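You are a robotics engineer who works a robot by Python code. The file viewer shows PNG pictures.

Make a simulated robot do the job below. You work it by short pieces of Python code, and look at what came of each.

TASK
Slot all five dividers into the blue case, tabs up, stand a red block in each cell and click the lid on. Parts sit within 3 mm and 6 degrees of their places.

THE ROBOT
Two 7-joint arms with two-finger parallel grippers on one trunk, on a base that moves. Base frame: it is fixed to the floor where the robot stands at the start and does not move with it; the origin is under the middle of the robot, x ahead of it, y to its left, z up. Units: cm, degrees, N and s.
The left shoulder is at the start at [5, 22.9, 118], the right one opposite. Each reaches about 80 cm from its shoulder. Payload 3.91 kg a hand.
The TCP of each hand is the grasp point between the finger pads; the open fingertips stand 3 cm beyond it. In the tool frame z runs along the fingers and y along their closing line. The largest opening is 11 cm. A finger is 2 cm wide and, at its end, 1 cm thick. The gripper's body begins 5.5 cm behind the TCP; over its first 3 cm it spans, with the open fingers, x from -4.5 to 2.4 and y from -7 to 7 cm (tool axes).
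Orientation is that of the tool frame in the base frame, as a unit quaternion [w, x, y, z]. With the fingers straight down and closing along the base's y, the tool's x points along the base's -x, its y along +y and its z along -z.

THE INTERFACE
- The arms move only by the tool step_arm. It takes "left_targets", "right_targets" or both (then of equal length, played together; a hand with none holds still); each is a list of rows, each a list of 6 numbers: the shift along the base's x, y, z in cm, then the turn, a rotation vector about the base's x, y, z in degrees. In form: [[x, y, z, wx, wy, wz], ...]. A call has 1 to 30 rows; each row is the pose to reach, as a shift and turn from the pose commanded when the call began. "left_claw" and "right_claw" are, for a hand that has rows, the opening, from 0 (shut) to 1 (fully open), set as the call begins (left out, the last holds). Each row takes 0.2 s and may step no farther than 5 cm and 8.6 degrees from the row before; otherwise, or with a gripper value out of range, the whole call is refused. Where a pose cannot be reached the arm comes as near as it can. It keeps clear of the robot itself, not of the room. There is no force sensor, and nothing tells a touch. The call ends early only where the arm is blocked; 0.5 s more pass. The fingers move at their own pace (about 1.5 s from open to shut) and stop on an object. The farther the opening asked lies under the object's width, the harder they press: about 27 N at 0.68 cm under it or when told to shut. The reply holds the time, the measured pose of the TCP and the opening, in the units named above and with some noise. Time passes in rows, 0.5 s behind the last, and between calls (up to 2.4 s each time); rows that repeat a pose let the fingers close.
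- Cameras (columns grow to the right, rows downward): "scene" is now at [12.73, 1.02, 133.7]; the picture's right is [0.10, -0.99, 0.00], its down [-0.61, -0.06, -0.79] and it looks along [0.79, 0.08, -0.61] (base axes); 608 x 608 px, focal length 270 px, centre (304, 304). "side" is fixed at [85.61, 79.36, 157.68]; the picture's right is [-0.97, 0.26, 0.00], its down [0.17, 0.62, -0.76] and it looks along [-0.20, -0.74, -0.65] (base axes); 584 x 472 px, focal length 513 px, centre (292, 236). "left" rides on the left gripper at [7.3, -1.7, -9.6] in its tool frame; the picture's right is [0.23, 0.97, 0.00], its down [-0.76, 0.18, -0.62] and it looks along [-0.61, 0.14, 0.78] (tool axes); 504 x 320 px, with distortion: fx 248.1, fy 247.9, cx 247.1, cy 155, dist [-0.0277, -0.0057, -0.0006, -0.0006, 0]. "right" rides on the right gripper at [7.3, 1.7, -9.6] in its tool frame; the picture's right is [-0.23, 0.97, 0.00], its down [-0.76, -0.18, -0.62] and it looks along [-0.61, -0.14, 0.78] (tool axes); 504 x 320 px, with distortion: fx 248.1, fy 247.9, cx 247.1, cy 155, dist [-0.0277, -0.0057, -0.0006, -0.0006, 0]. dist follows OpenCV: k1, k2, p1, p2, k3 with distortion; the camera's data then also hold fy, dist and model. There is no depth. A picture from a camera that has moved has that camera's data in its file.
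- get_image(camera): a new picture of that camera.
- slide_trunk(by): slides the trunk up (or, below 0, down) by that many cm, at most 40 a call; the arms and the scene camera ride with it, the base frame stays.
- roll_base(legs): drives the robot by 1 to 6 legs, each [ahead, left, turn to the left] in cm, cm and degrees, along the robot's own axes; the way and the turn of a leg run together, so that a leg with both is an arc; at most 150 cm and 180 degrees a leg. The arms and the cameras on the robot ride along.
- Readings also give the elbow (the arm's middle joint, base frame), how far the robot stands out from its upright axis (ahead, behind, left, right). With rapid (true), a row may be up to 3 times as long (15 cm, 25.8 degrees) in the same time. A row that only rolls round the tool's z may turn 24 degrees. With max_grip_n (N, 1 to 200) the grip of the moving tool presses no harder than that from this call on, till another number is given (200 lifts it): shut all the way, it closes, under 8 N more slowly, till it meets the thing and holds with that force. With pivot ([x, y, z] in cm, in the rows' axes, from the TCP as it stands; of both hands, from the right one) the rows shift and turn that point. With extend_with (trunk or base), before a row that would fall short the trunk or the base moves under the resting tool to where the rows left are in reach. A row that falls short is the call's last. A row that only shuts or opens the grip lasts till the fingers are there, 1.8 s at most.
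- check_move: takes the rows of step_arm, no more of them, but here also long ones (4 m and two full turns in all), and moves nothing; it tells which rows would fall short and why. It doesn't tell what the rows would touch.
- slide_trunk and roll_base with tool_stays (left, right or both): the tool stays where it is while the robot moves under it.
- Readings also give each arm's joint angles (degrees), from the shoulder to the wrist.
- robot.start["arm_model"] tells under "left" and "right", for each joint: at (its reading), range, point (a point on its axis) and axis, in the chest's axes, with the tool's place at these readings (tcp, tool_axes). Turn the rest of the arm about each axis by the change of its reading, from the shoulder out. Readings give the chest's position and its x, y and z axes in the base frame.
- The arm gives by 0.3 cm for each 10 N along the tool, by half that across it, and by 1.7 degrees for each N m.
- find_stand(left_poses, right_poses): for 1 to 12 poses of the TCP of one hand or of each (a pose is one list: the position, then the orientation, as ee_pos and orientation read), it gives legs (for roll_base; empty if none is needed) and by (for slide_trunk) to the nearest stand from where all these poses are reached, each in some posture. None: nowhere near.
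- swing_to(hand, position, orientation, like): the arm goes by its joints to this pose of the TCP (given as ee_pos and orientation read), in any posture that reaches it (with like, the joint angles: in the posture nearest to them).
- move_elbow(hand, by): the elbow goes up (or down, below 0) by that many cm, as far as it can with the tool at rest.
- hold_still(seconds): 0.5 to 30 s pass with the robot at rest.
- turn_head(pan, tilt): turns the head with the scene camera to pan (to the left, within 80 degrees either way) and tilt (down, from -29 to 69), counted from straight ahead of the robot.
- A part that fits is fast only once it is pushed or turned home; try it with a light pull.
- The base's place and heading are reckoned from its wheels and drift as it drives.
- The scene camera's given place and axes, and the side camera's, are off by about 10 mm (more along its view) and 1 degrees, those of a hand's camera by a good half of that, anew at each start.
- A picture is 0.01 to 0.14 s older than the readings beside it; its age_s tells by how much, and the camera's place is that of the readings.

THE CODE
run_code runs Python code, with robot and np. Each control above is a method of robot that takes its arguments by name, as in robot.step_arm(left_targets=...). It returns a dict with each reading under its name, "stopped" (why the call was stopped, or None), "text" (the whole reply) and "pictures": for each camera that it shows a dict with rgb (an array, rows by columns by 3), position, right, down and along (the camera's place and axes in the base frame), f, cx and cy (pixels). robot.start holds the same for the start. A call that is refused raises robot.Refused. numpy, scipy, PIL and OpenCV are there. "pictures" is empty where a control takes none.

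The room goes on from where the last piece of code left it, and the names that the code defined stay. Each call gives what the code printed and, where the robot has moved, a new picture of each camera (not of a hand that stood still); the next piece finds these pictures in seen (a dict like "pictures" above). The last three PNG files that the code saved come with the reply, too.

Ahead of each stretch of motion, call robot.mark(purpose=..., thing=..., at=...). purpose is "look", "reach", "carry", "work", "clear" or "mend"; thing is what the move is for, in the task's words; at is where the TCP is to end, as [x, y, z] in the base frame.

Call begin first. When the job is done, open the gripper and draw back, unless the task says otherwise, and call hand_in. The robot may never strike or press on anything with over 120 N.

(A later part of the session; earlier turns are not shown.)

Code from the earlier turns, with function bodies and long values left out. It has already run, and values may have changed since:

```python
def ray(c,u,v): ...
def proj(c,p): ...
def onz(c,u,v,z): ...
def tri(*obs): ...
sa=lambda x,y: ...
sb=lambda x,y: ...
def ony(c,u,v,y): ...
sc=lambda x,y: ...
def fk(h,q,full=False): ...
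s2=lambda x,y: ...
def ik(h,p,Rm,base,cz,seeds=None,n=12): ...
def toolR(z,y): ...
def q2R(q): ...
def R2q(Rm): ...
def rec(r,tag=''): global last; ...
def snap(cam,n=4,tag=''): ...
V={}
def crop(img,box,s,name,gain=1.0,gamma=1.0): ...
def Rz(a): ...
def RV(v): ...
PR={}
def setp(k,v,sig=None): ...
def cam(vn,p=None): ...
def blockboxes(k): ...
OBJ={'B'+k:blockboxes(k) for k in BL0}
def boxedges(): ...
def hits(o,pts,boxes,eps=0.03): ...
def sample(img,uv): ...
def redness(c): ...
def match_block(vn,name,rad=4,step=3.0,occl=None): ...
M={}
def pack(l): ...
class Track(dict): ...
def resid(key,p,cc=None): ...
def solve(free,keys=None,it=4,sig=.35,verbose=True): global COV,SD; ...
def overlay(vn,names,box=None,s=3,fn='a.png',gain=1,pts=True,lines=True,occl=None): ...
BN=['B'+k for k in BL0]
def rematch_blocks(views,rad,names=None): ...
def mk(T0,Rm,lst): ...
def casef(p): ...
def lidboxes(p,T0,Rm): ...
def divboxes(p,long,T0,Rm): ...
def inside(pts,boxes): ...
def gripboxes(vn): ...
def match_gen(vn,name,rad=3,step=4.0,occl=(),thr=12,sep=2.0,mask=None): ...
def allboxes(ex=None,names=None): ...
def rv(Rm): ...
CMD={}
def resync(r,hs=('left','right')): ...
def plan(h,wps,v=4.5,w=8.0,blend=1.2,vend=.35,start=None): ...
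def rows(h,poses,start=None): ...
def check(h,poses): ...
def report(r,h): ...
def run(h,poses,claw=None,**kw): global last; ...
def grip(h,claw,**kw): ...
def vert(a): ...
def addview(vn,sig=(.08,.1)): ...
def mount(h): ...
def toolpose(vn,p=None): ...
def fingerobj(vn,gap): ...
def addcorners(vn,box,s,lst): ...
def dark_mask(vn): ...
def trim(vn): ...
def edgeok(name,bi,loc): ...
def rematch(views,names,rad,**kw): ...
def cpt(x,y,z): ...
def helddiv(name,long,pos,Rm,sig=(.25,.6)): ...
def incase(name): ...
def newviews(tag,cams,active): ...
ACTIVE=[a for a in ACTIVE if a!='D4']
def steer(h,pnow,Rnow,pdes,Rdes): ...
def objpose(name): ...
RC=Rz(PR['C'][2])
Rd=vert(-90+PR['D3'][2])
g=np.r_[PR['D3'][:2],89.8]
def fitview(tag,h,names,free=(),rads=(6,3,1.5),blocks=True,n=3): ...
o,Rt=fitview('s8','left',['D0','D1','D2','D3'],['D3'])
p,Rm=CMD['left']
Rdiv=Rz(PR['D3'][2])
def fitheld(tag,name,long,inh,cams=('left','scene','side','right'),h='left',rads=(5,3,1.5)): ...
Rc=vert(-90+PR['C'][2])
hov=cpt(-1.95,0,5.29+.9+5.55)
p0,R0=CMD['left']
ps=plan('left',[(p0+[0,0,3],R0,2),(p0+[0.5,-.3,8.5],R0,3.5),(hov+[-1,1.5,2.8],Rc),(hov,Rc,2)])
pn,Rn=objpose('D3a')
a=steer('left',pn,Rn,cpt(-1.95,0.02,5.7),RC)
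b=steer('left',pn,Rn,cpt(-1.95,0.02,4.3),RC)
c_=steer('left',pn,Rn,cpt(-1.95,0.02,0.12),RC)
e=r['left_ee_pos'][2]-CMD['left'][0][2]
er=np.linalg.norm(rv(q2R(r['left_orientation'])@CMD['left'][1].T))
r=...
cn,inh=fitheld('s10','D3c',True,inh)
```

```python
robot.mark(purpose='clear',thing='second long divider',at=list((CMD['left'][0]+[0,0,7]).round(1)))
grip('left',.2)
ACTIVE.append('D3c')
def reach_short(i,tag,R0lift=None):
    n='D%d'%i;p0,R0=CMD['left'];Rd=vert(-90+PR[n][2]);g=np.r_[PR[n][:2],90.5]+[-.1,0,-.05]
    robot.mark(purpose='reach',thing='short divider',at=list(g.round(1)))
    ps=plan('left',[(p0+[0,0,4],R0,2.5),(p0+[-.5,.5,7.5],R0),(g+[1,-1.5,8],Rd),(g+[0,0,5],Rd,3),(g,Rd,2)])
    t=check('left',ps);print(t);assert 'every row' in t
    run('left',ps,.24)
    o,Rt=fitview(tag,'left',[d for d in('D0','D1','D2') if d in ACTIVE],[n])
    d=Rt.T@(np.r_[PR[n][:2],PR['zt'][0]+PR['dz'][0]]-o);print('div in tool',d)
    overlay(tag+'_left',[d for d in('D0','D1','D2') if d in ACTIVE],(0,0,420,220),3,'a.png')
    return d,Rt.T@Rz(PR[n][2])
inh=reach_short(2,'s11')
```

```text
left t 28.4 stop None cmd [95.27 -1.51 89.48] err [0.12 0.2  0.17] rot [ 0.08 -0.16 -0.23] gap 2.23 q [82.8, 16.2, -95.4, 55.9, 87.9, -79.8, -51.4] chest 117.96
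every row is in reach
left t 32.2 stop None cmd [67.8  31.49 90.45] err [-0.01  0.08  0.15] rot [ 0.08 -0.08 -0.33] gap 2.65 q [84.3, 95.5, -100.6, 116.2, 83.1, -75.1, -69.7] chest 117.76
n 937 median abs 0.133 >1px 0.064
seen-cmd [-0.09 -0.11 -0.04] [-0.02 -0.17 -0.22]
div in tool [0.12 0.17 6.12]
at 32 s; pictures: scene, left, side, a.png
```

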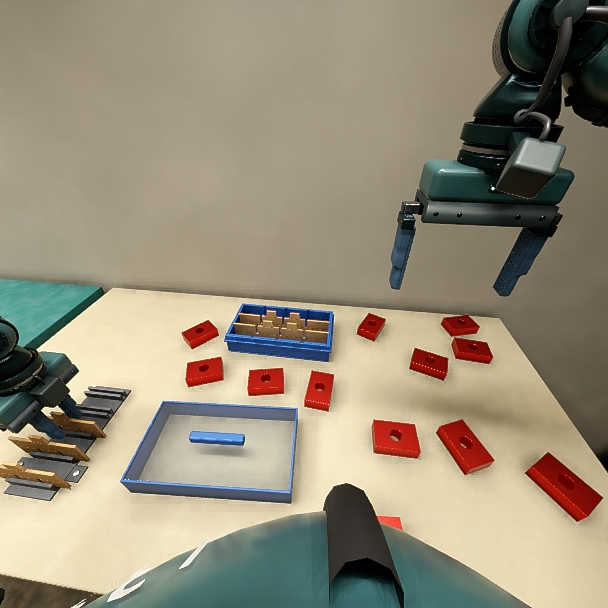

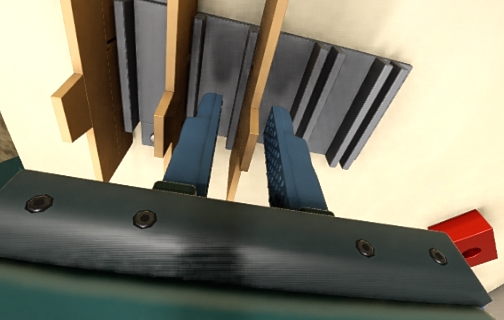

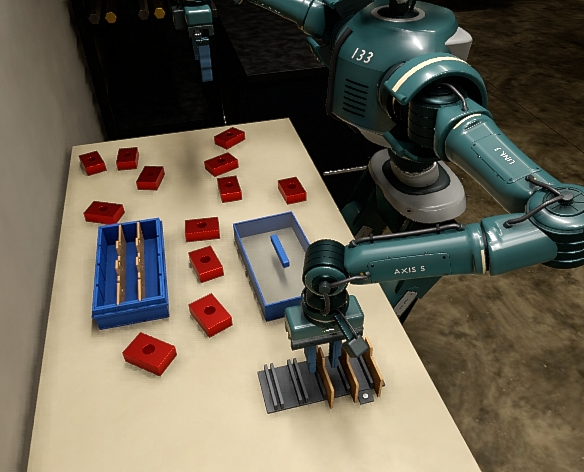

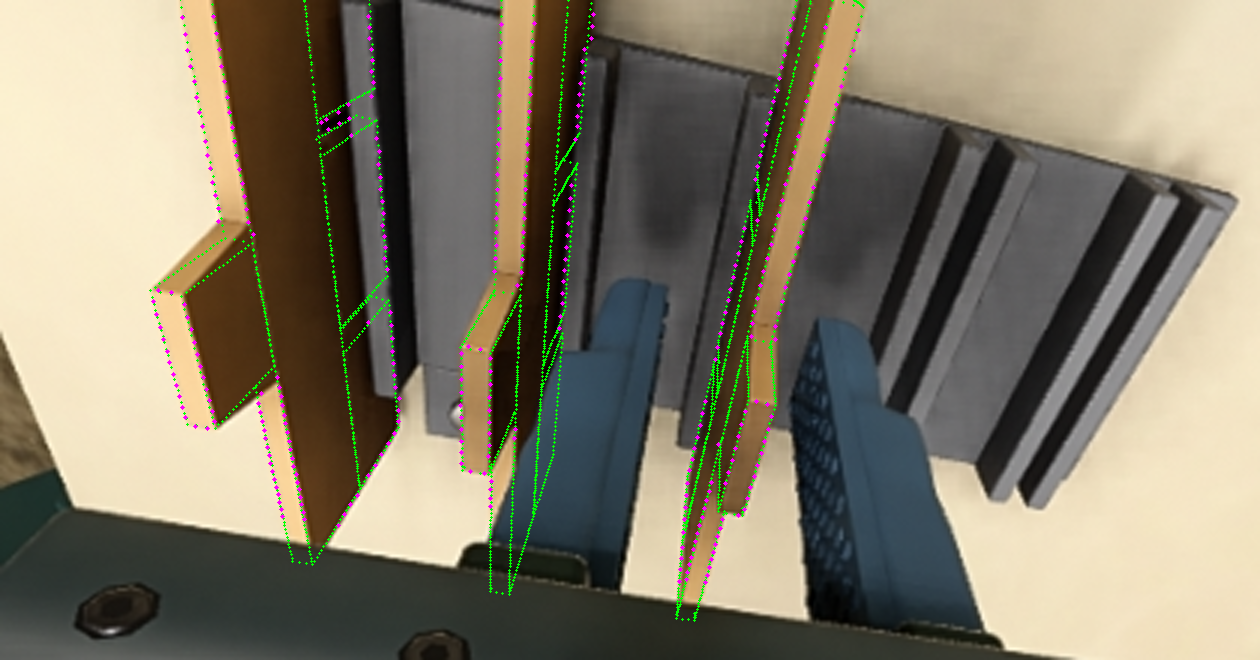

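```python
def carry_short(i,ys,inh,tag):
    n='D%d'%i;p,Rm=CMD['left'];r=run('left',[(p+Rm@[0,.85*inh[0][1],0],Rm)],0)
    if r['left_finger_gap']>0.6: r=grip('left',0)
    assert 0.1<r['left_finger_gap']<0.5
    inh=(inh[0]*[1,0,1],inh[1]);ACTIVE.remove(n)
    Rc=vert(PR['C'][2]+.2);hov=cpt(0,ys,5.29+.9)-Rc@inh[0];p0,R0=CMD['left']
    robot.mark(purpose='carry',thing='short divider',at=list((hov-[0,0,5.9]).round(1)))
    ps=plan('left',[(p0+[0,0,3],R0,2),(p0+[0.3,-.3,9],R0,3.5),(hov+[-1,1.2,4.2],Rc),(hov+[0,0,2.5],Rc,2.5),(hov,Rc,1.5)])
    t=check('left',ps+[(hov-[0,0,6.2],Rc)]);print(t);assert 'every row' in t
    run('left',ps)
    cn,inh=fitheld(tag,n+'a',False,inh)
    overlay(tag+'_left',[cn,n+'a','D3c','D4c'],(60,0,460,220),3.5,'a.png')
    return inh
inh=carry_short(2,-5.9,inh,'s12')
overlay('s12_side',['Cs12','D2a'],(85,190,180,335),7,'b.png',gain=1.3)
```

```text
left t 33.0 stop None cmd [67.95 31.49 90.45] err [-0.04  0.12  0.16] rot [ 0.08 -0.08 -0.33] gap 0.34 q [84.3, 95.3, -100.6, 116.0, 83.1, -75.0, -69.7] chest 117.75
every row is in reach
left t 37.5 stop None cmd [97.23 -7.59 96.06] err [-0.04 -0.02  0.23] rot [ 0.23 -0.   -0.3 ] gap 0.36 q [88.6, 3.3, -93.9, 41.3, 91.8, -86.5, 36.1] chest 117.97
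n 1804 median abs 0.134 >1px 0.009
case [97.26 -1.69 -1.45] div in case [-0.11 -6.    6.19] [ 0.21  0.13 89.72] sd [0.03 0.02 0.04 0.12 0.31 0.15]
seen-cmd [-0.16 -0.12  0.04] [ 0.19 -0.12 -0.36]
in hand [ 0.09 -0.    6.16]
at 37 s; pictures: scene, left, side, a.png, b.png
```

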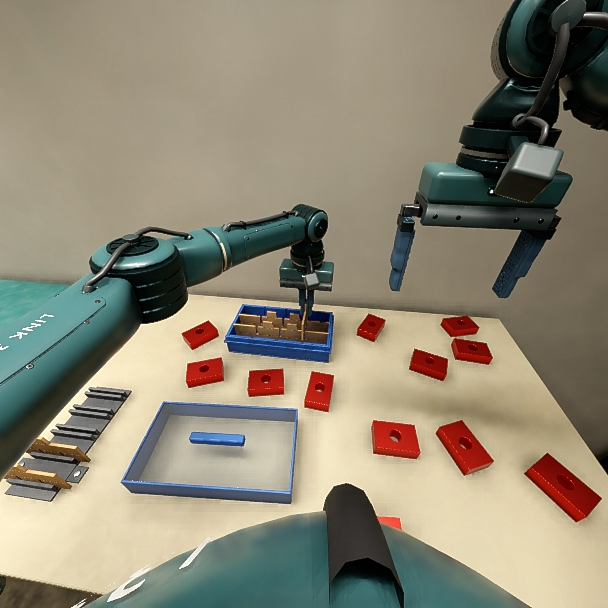

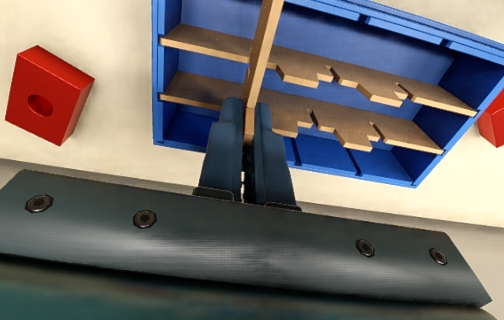

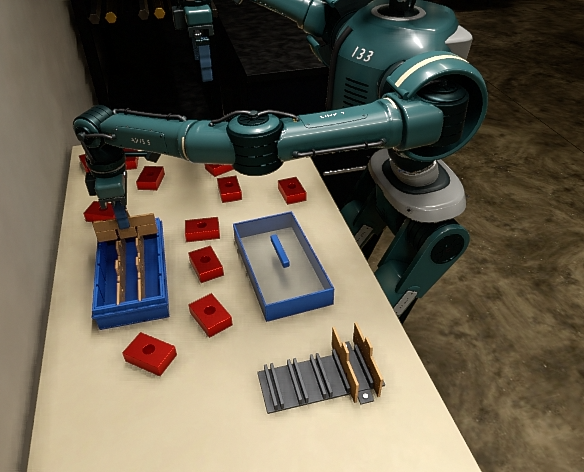

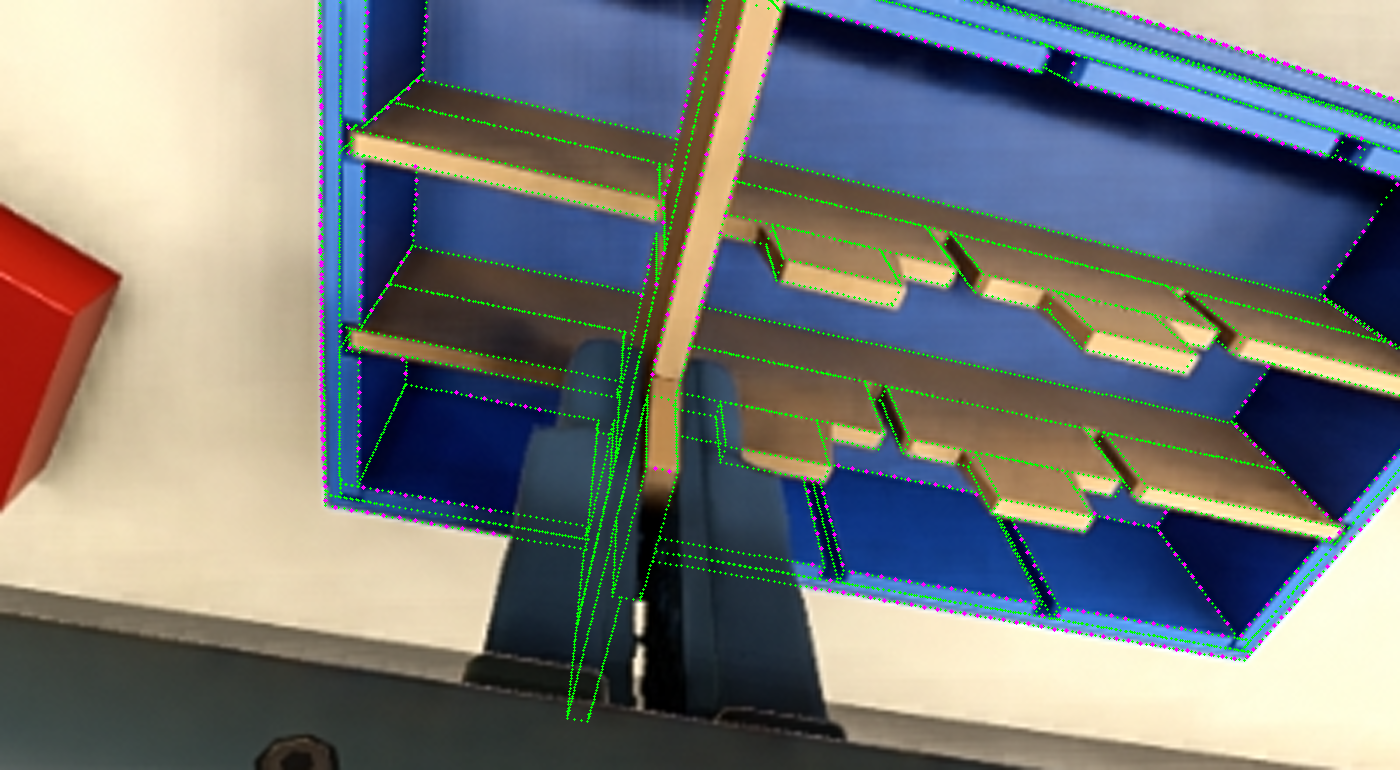

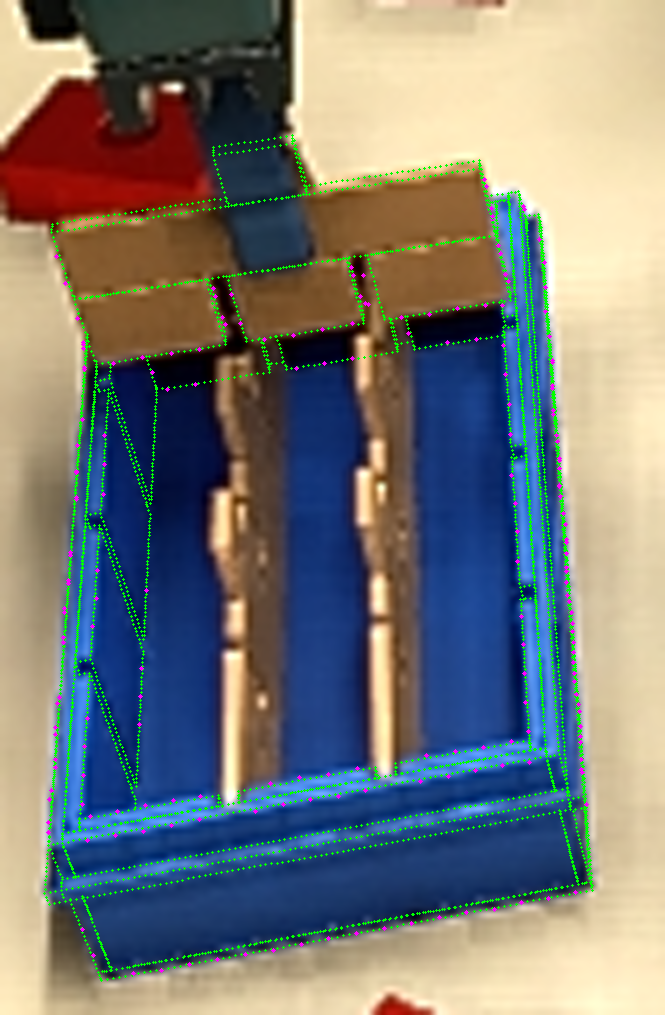

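```python
PR['cs'][2:]=[3.9,5.9];PR['cs'][0]=.56;PR['C'][:]=[97.26,-1.69,-1.48];RC=Rz(PR['C'][2])
def insert_short(i,ys,inh,tag):
    n='D%d'%i;pn,Rn=objpose(n+'a');RS=RC@Rz(90)
    a,b,c_=[steer('left',pn,Rn,cpt(0.0,ys+.03,z),RS) for z in(5.7,4.3,0.1)]
    r=run('left',plan('left',[(*a,.4),(*b,.6)],blend=.6))
    e=r['left_ee_pos'][2]-CMD['left'][0][2];er=np.linalg.norm(rv(q2R(r['left_orientation'])@CMD['left'][1].T))
    if e<.45 and er<1: r=run('left',plan('left',[(*c_,1.1)],blend=.8))
    cn,inh=fitheld(tag,n+'c',False,inh)
    overlay(tag+'_left',[cn,n+'c']+[a for a in ACTIVE if a[0]=='D' and len(a)>2],(60,0,460,220),3.5,'a.png')
insert_short(2,-5.9,inh,'s13')
```

```text
left t 38.7 stop None cmd [97.31 -7.45 94.17] err [-0.01  0.04  0.23] rot [ 0.17  0.21 -0.32] gap 0.36 q [86.7, 3.0, -93.9, 39.9, 90.9, -84.8, 35.4] chest 117.97
left t 40.2 stop None cmd [97.31 -7.45 89.97] err [0.14 0.1  0.44] rot [ 0.17  0.21 -0.32] gap 0.36 q [82.6, 1.3, -94.0, 36.4, 88.9, -81.6, 33.8] chest 117.98
n 1596 median abs 0.127 >1px 0.011
case [97.27 -1.69 -1.46] div in case [ 0.06 -5.85  0.39] [-0.09  0.25 89.89] sd [0.05 0.02 0.05 0.12 0.38 0.16]
seen-cmd [-0.08 -0.08  0.34] [ 0.03  0.16 -0.3 ]
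in hand [ 0.05 -0.01  6.17]
at 40 s; pictures: scene, left, side, a.png
```

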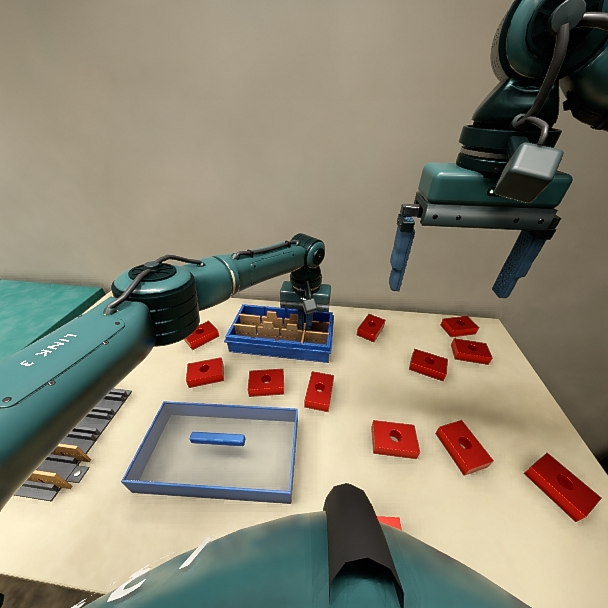

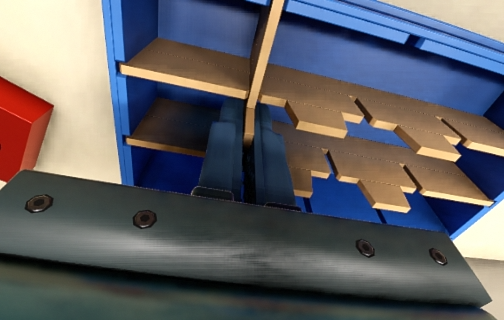

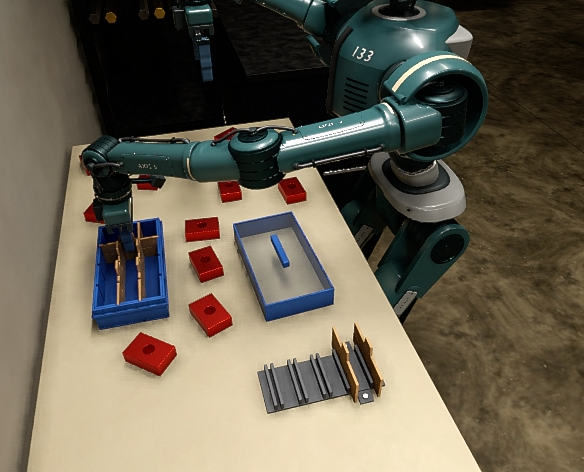

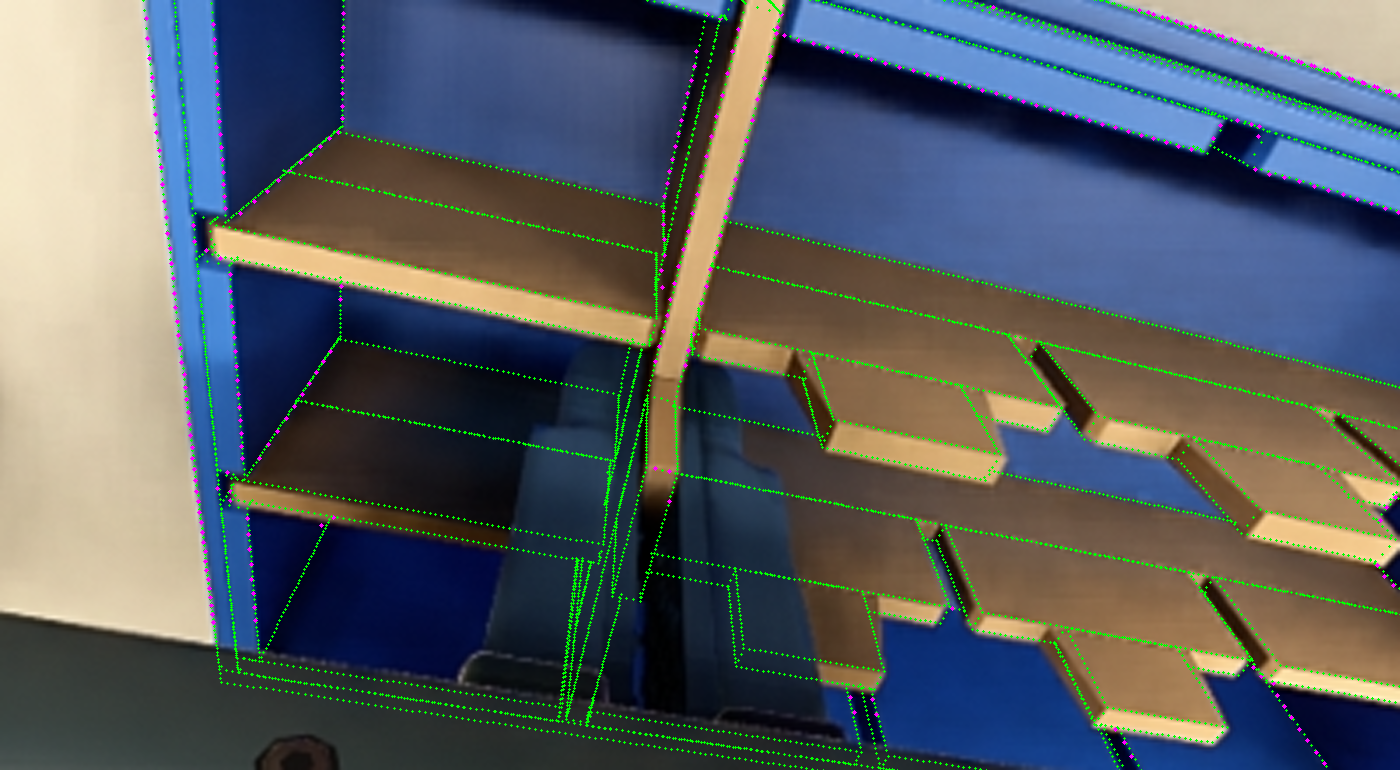

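```python
def release_div(n):
    robot.mark(purpose='clear',thing='short divider',at=list((CMD['left'][0]+[0,0,7]).round(1)))
    grip('left',.2);ACTIVE.append(n)
release_div('D2c')
p,Rm=CMD['left'];CMD['left']=(p+[-.09,-.09,0],Rz(-.27)@Rm)
inh=reach_short(1,'s14')
assert abs(inh[0][1])<.5 and abs(inh[0][0])<.5
inh=carry_short(1,0,inh,'s15')
```

```text
left t 41.0 stop None cmd [97.31 -7.45 89.97] err [-0.09  0.18  0.04] rot [ 0.29  0.21 -0.32] gap 2.26 q [82.3, 1.4, -94.2, 36.5, 88.8, -81.3, 33.9] chest 117.96
every row is in reach
left t 45.3 stop None cmd [63.81 31.53 90.45] err [ 0.31  0.24 -0.09] rot [-0.   -0.16  0.13] gap 2.64 q [85.0, 102.7, -102.8, 121.7, 81.4, -74.4, -70.7] chest 117.7
n 824 median abs 0.141 >1px 0.066
seen-cmd [ 0.16  0.13 -0.15] [-0.13 -0.18  0.16]
div in tool [-0.12 -0.08  6.  ]
left t 46.1 stop None cmd [63.74 31.53 90.45] err [ 0.38  0.25 -0.09] rot [-0.   -0.16  0.13] gap 0.35 q [85.0, 102.6, -102.8, 121.7, 81.4, -74.4, -70.7] chest 117.7
every row is in reach
left t 50.6 stop None cmd [97.14 -1.69 95.94] err [ 0.39 -0.01  0.16] rot [0.   0.11 0.02] gap 0.33 q [88.3, 12.6, -92.9, 48.3, 91.0, -86.6, 34.2] chest 117.89
n 1755 median abs 0.126 >1px 0.013
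case [97.28 -1.67 -1.47] div in case [ 0.09 -0.11  6.11] [-0.22  0.16 90.03] sd [0.03 0.02 0.03 0.12 0.31 0.16]
seen-cmd [ 0.13 -0.07 -0.04] [-0.06 -0.03 -0.02]
in hand [-0.09 -0.01  6.04]
at 51 s; pictures: scene, left, side, a.png
```

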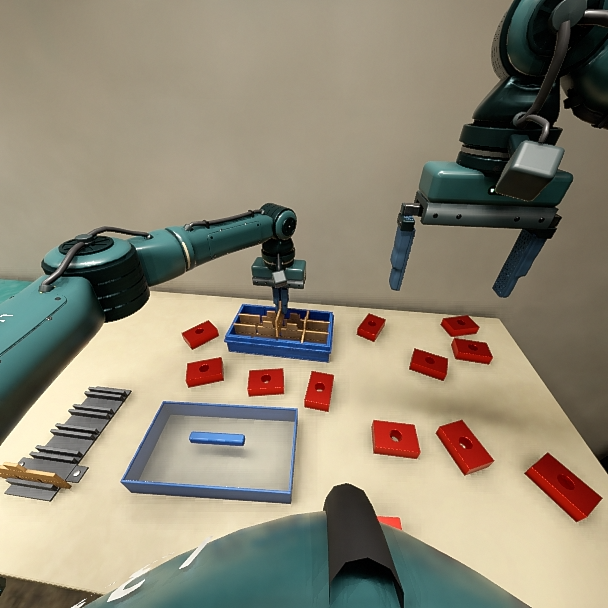

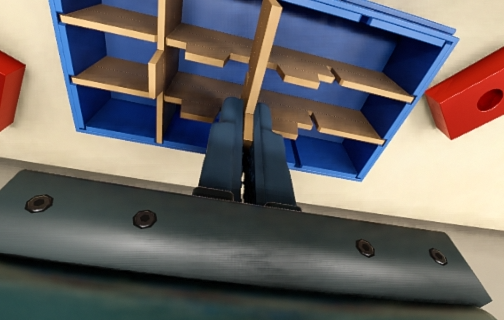

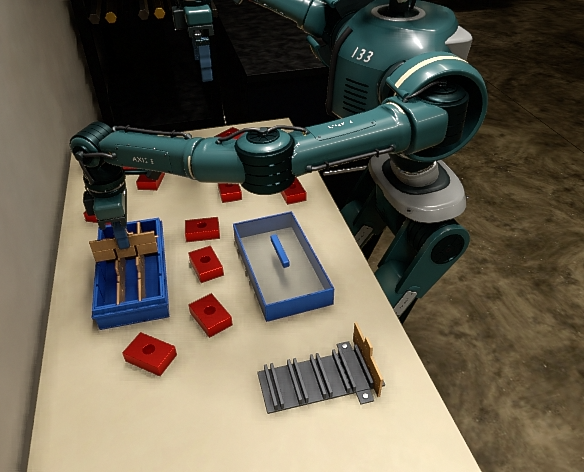

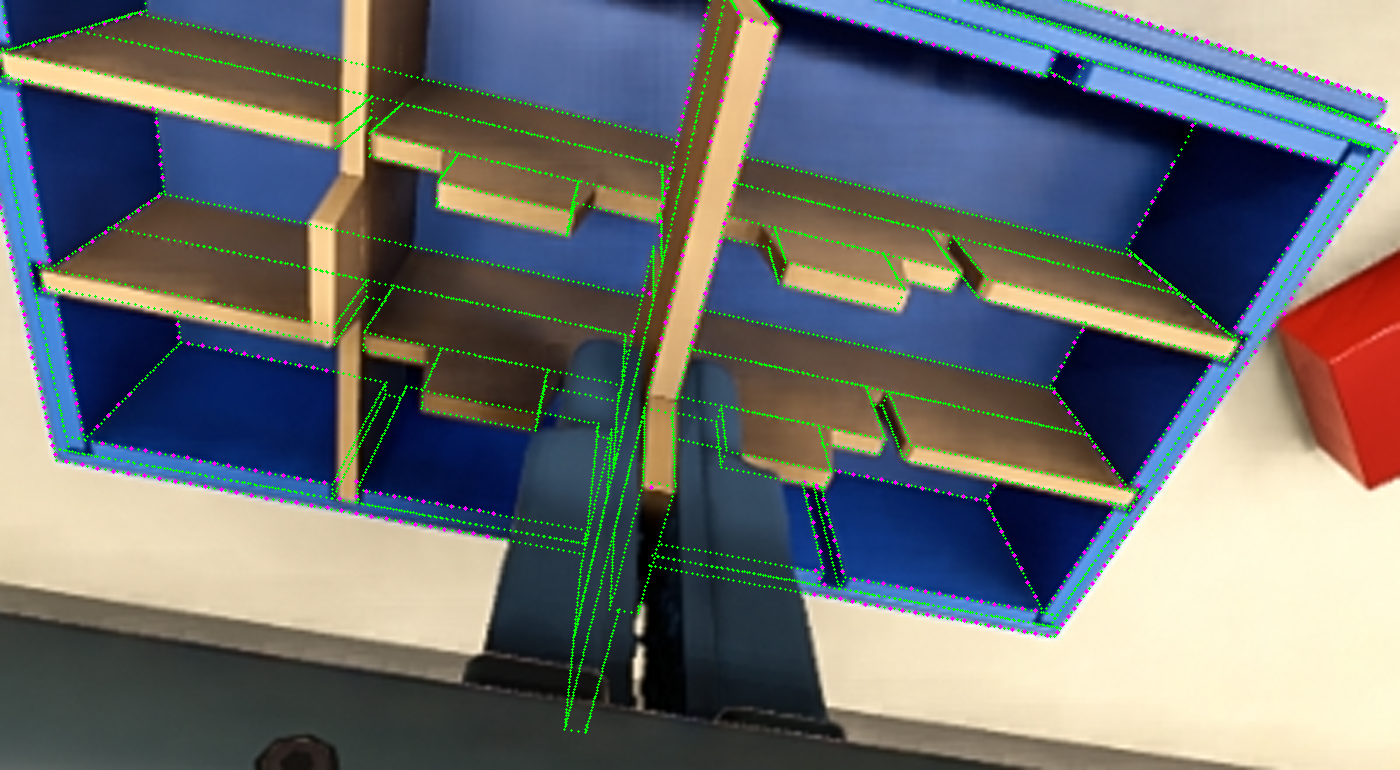

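```python
insert_short(1,0,inh,'s16')
```

```text
left t 51.9 stop None cmd [97.05 -1.59 94.13] err [0.14 0.04 0.06] rot [-0.13  0.08 -0.05] gap 0.33 q [87.7, 12.8, -95.8, 48.8, 92.3, -84.0, 34.3] chest 117.73
left t 53.4 stop None cmd [97.05 -1.59 89.93] err [0.14 0.09 0.46] rot [-0.13  0.08  0.06] gap 0.33 q [83.7, 11.7, -95.9, 46.0, 90.4, -80.8, 33.0] chest 117.73
n 1525 median abs 0.129 >1px 0.017
case [97.29 -1.55 -1.48] div in case [-0.02  0.05  0.43] [-0.45 -0.09 90.08] sd [0.04 0.02 0.04 0.14 0.4  0.16]
seen-cmd [0.11 0.11 0.24] [-0.11  0.01  0.15]
in hand [-0.12 -0.03  5.99]
at 53 s; pictures: scene, left, side, a.png
```

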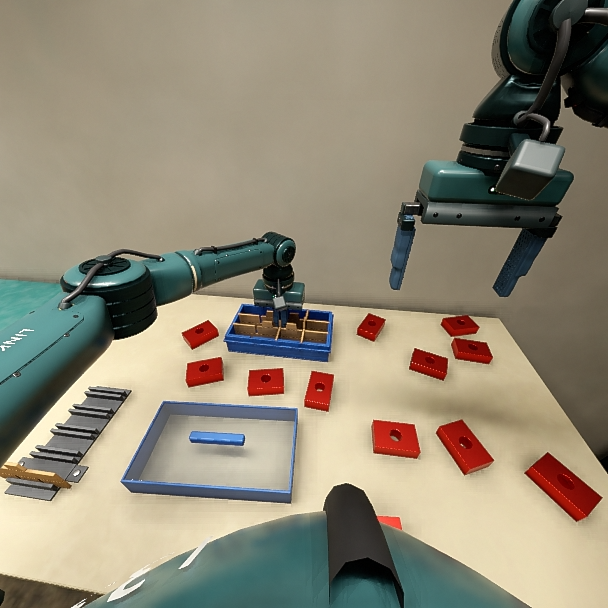

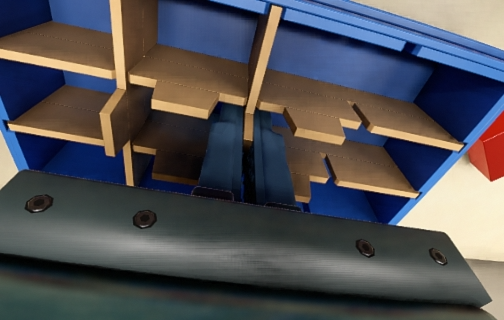

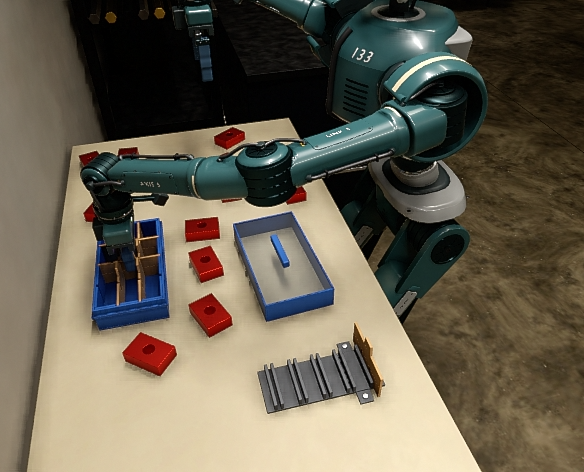

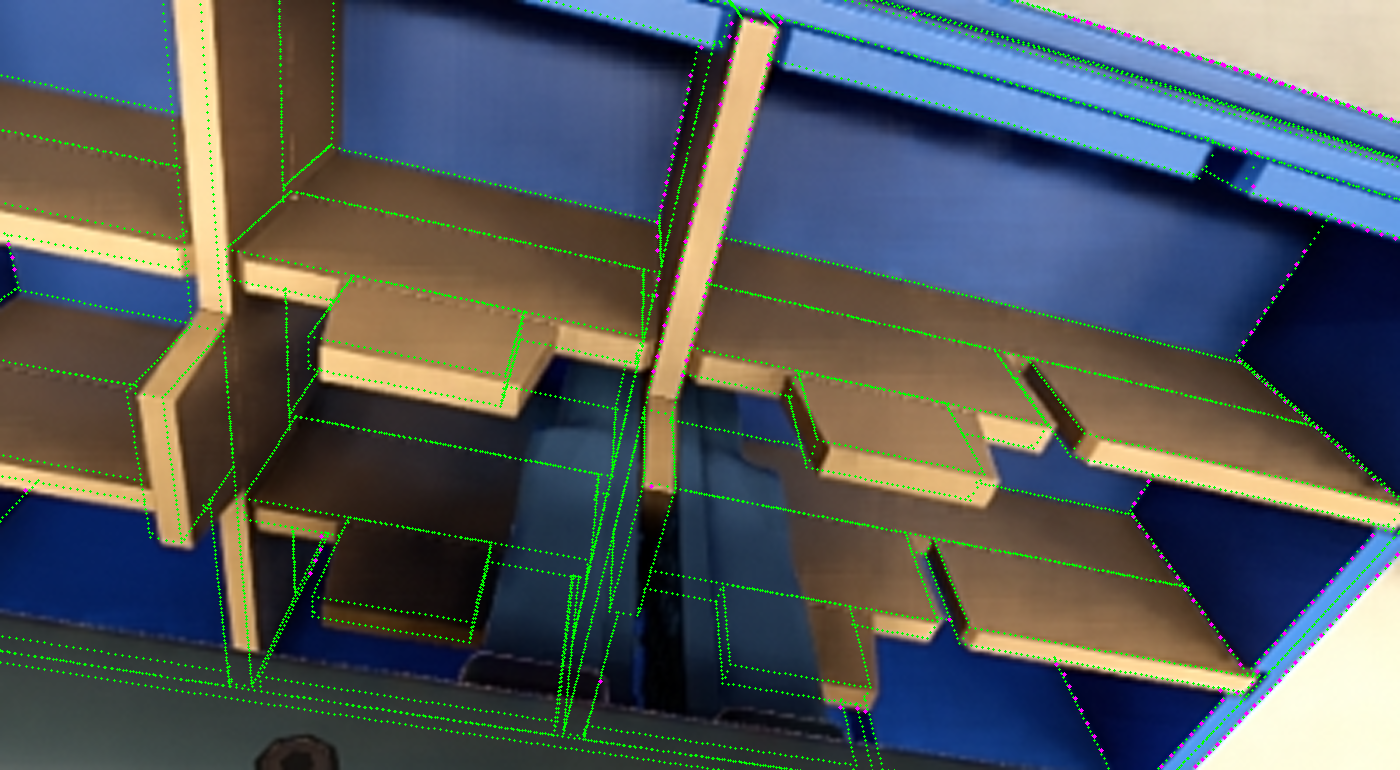

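```python
def caseobj(cn): return lambda p:casef({'C':p[cn],**{k:p[k] for k in('cd','cl','cs','zt')}})
setp('C0',PR['C'],[1,1,1]);OBJ['C0']=caseobj('C0')
for k in [k for k in M if k[1]=='C']: M[k[0],'C0']=M.pop(k)
PR['C'][:]=[97.28,-1.57,-1.48]
release_div('D1c')
inh=reach_short(0,'s17')
assert abs(inh[0][1])<.5 and abs(inh[0][0])<.5
inh=carry_short(0,5.9,inh,'s18')
```

```text
left t 54.4 stop None cmd [97.05 -1.59 89.93] err [0.3  0.36 0.06] rot [-0.01  0.08  0.06] gap 2.26 q [83.5, 11.8, -96.0, 46.0, 90.3, -80.6, 33.0] chest 117.79
every row is in reach
left t 58.7 stop None cmd [59.86 31.59 90.45] err [0.01 0.1  0.05] rot [ 0.08 -0.08  0.34] gap 2.65 q [88.2, 110.7, -107.5, 127.6, 78.3, -74.4, -72.4] chest 118.09
n 659 median abs 0.136 >1px 0.059
seen-cmd [ 0.07 -0.05 -0.14] [ 0.17 -0.3   0.26]
div in tool [ 0.02 -0.02  6.01]
left t 59.5 stop None cmd [59.85 31.59 90.45] err [-0.1   0.26  0.  ] rot [ 0.08 -0.08  0.34] gap 0.33 q [88.2, 110.8, -107.5, 127.5, 78.4, -74.4, -72.6] chest 118.09
every row is in reach
left t 63.8 stop None cmd [97.45  4.33 95.95] err [-0.08  0.18  0.13] rot [ 0.23  0.34 -0.1 ] gap 0.36 q [87.9, 20.4, -92.3, 51.8, 90.3, -86.8, 29.7] chest 118.12
n 1579 median abs 0.121 >1px 0.017
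case [97.28 -1.53 -1.5 ] div in case [-0.07  5.98  6.11] [ 0.27  0.1  90.  ] sd [0.03 0.02 0.03 0.11 0.29 0.15]
seen-cmd [-0.08  0.1  -0.01] [ 0.31  0.27 -0.06]
in hand [-0.02 -0.01  6.07]
at 64 s; pictures: scene, left, side, a.png
```

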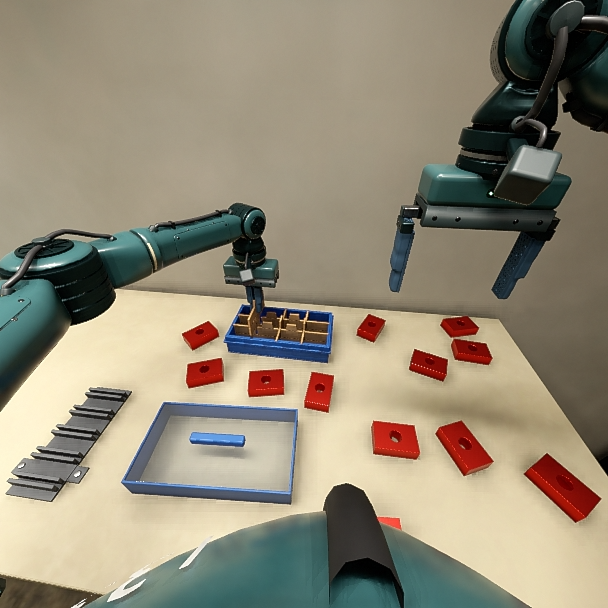

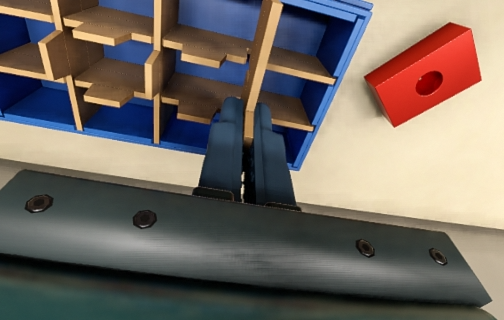

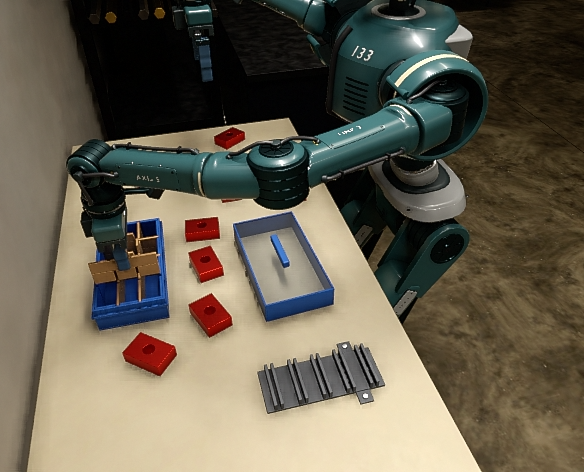

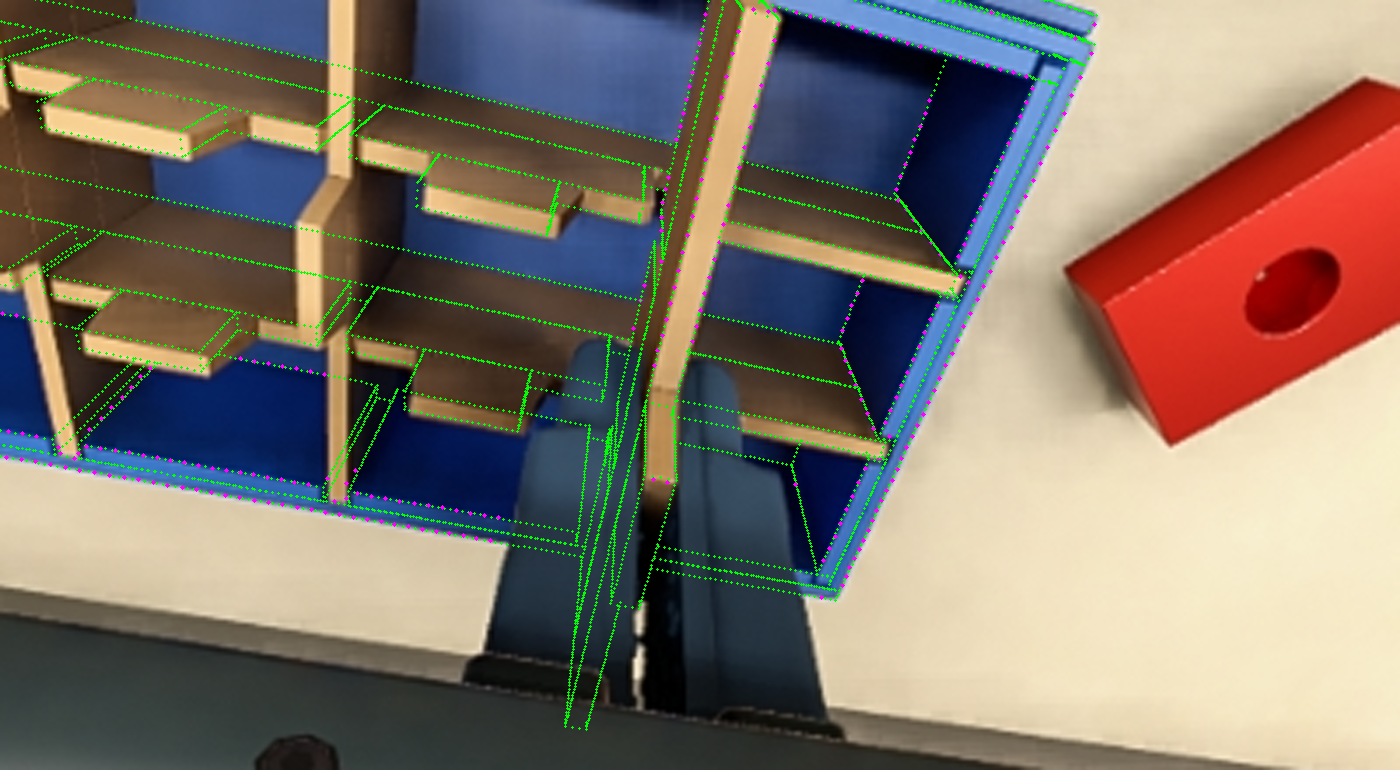

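```python
PR['C'][:]=PR['Cs18'];RC=Rz(PR['C'][2])
insert_short(0,5.88,inh,'s19')
```

```text
left t 65.2 stop None cmd [97.5   4.27 94.14] err [0.19 0.24 0.08] rot [-0.11  0.12  0.02] gap 0.36 q [86.9, 20.3, -93.7, 51.2, 90.9, -84.3, 29.3] chest 117.85
left t 66.6 stop None cmd [97.5   4.27 89.94] err [0.09 0.24 0.6 ] rot [-0.11  0.12  0.02] gap 0.36 q [82.9, 19.0, -93.7, 48.5, 89.1, -80.9, 28.0] chest 117.87
n 1340 median abs 0.132 >1px 0.034
case [97.39 -1.5  -1.65] div in case [0.33 5.92 0.33] [-0.23  0.55 90.04] sd [0.05 0.03 0.06 0.16 0.52 0.18]
seen-cmd [0.39 0.18 0.29] [-0.2   0.03 -0.17]
in hand [ 0.02 -0.    6.14]
at 67 s; pictures: scene, left, side, a.png
```

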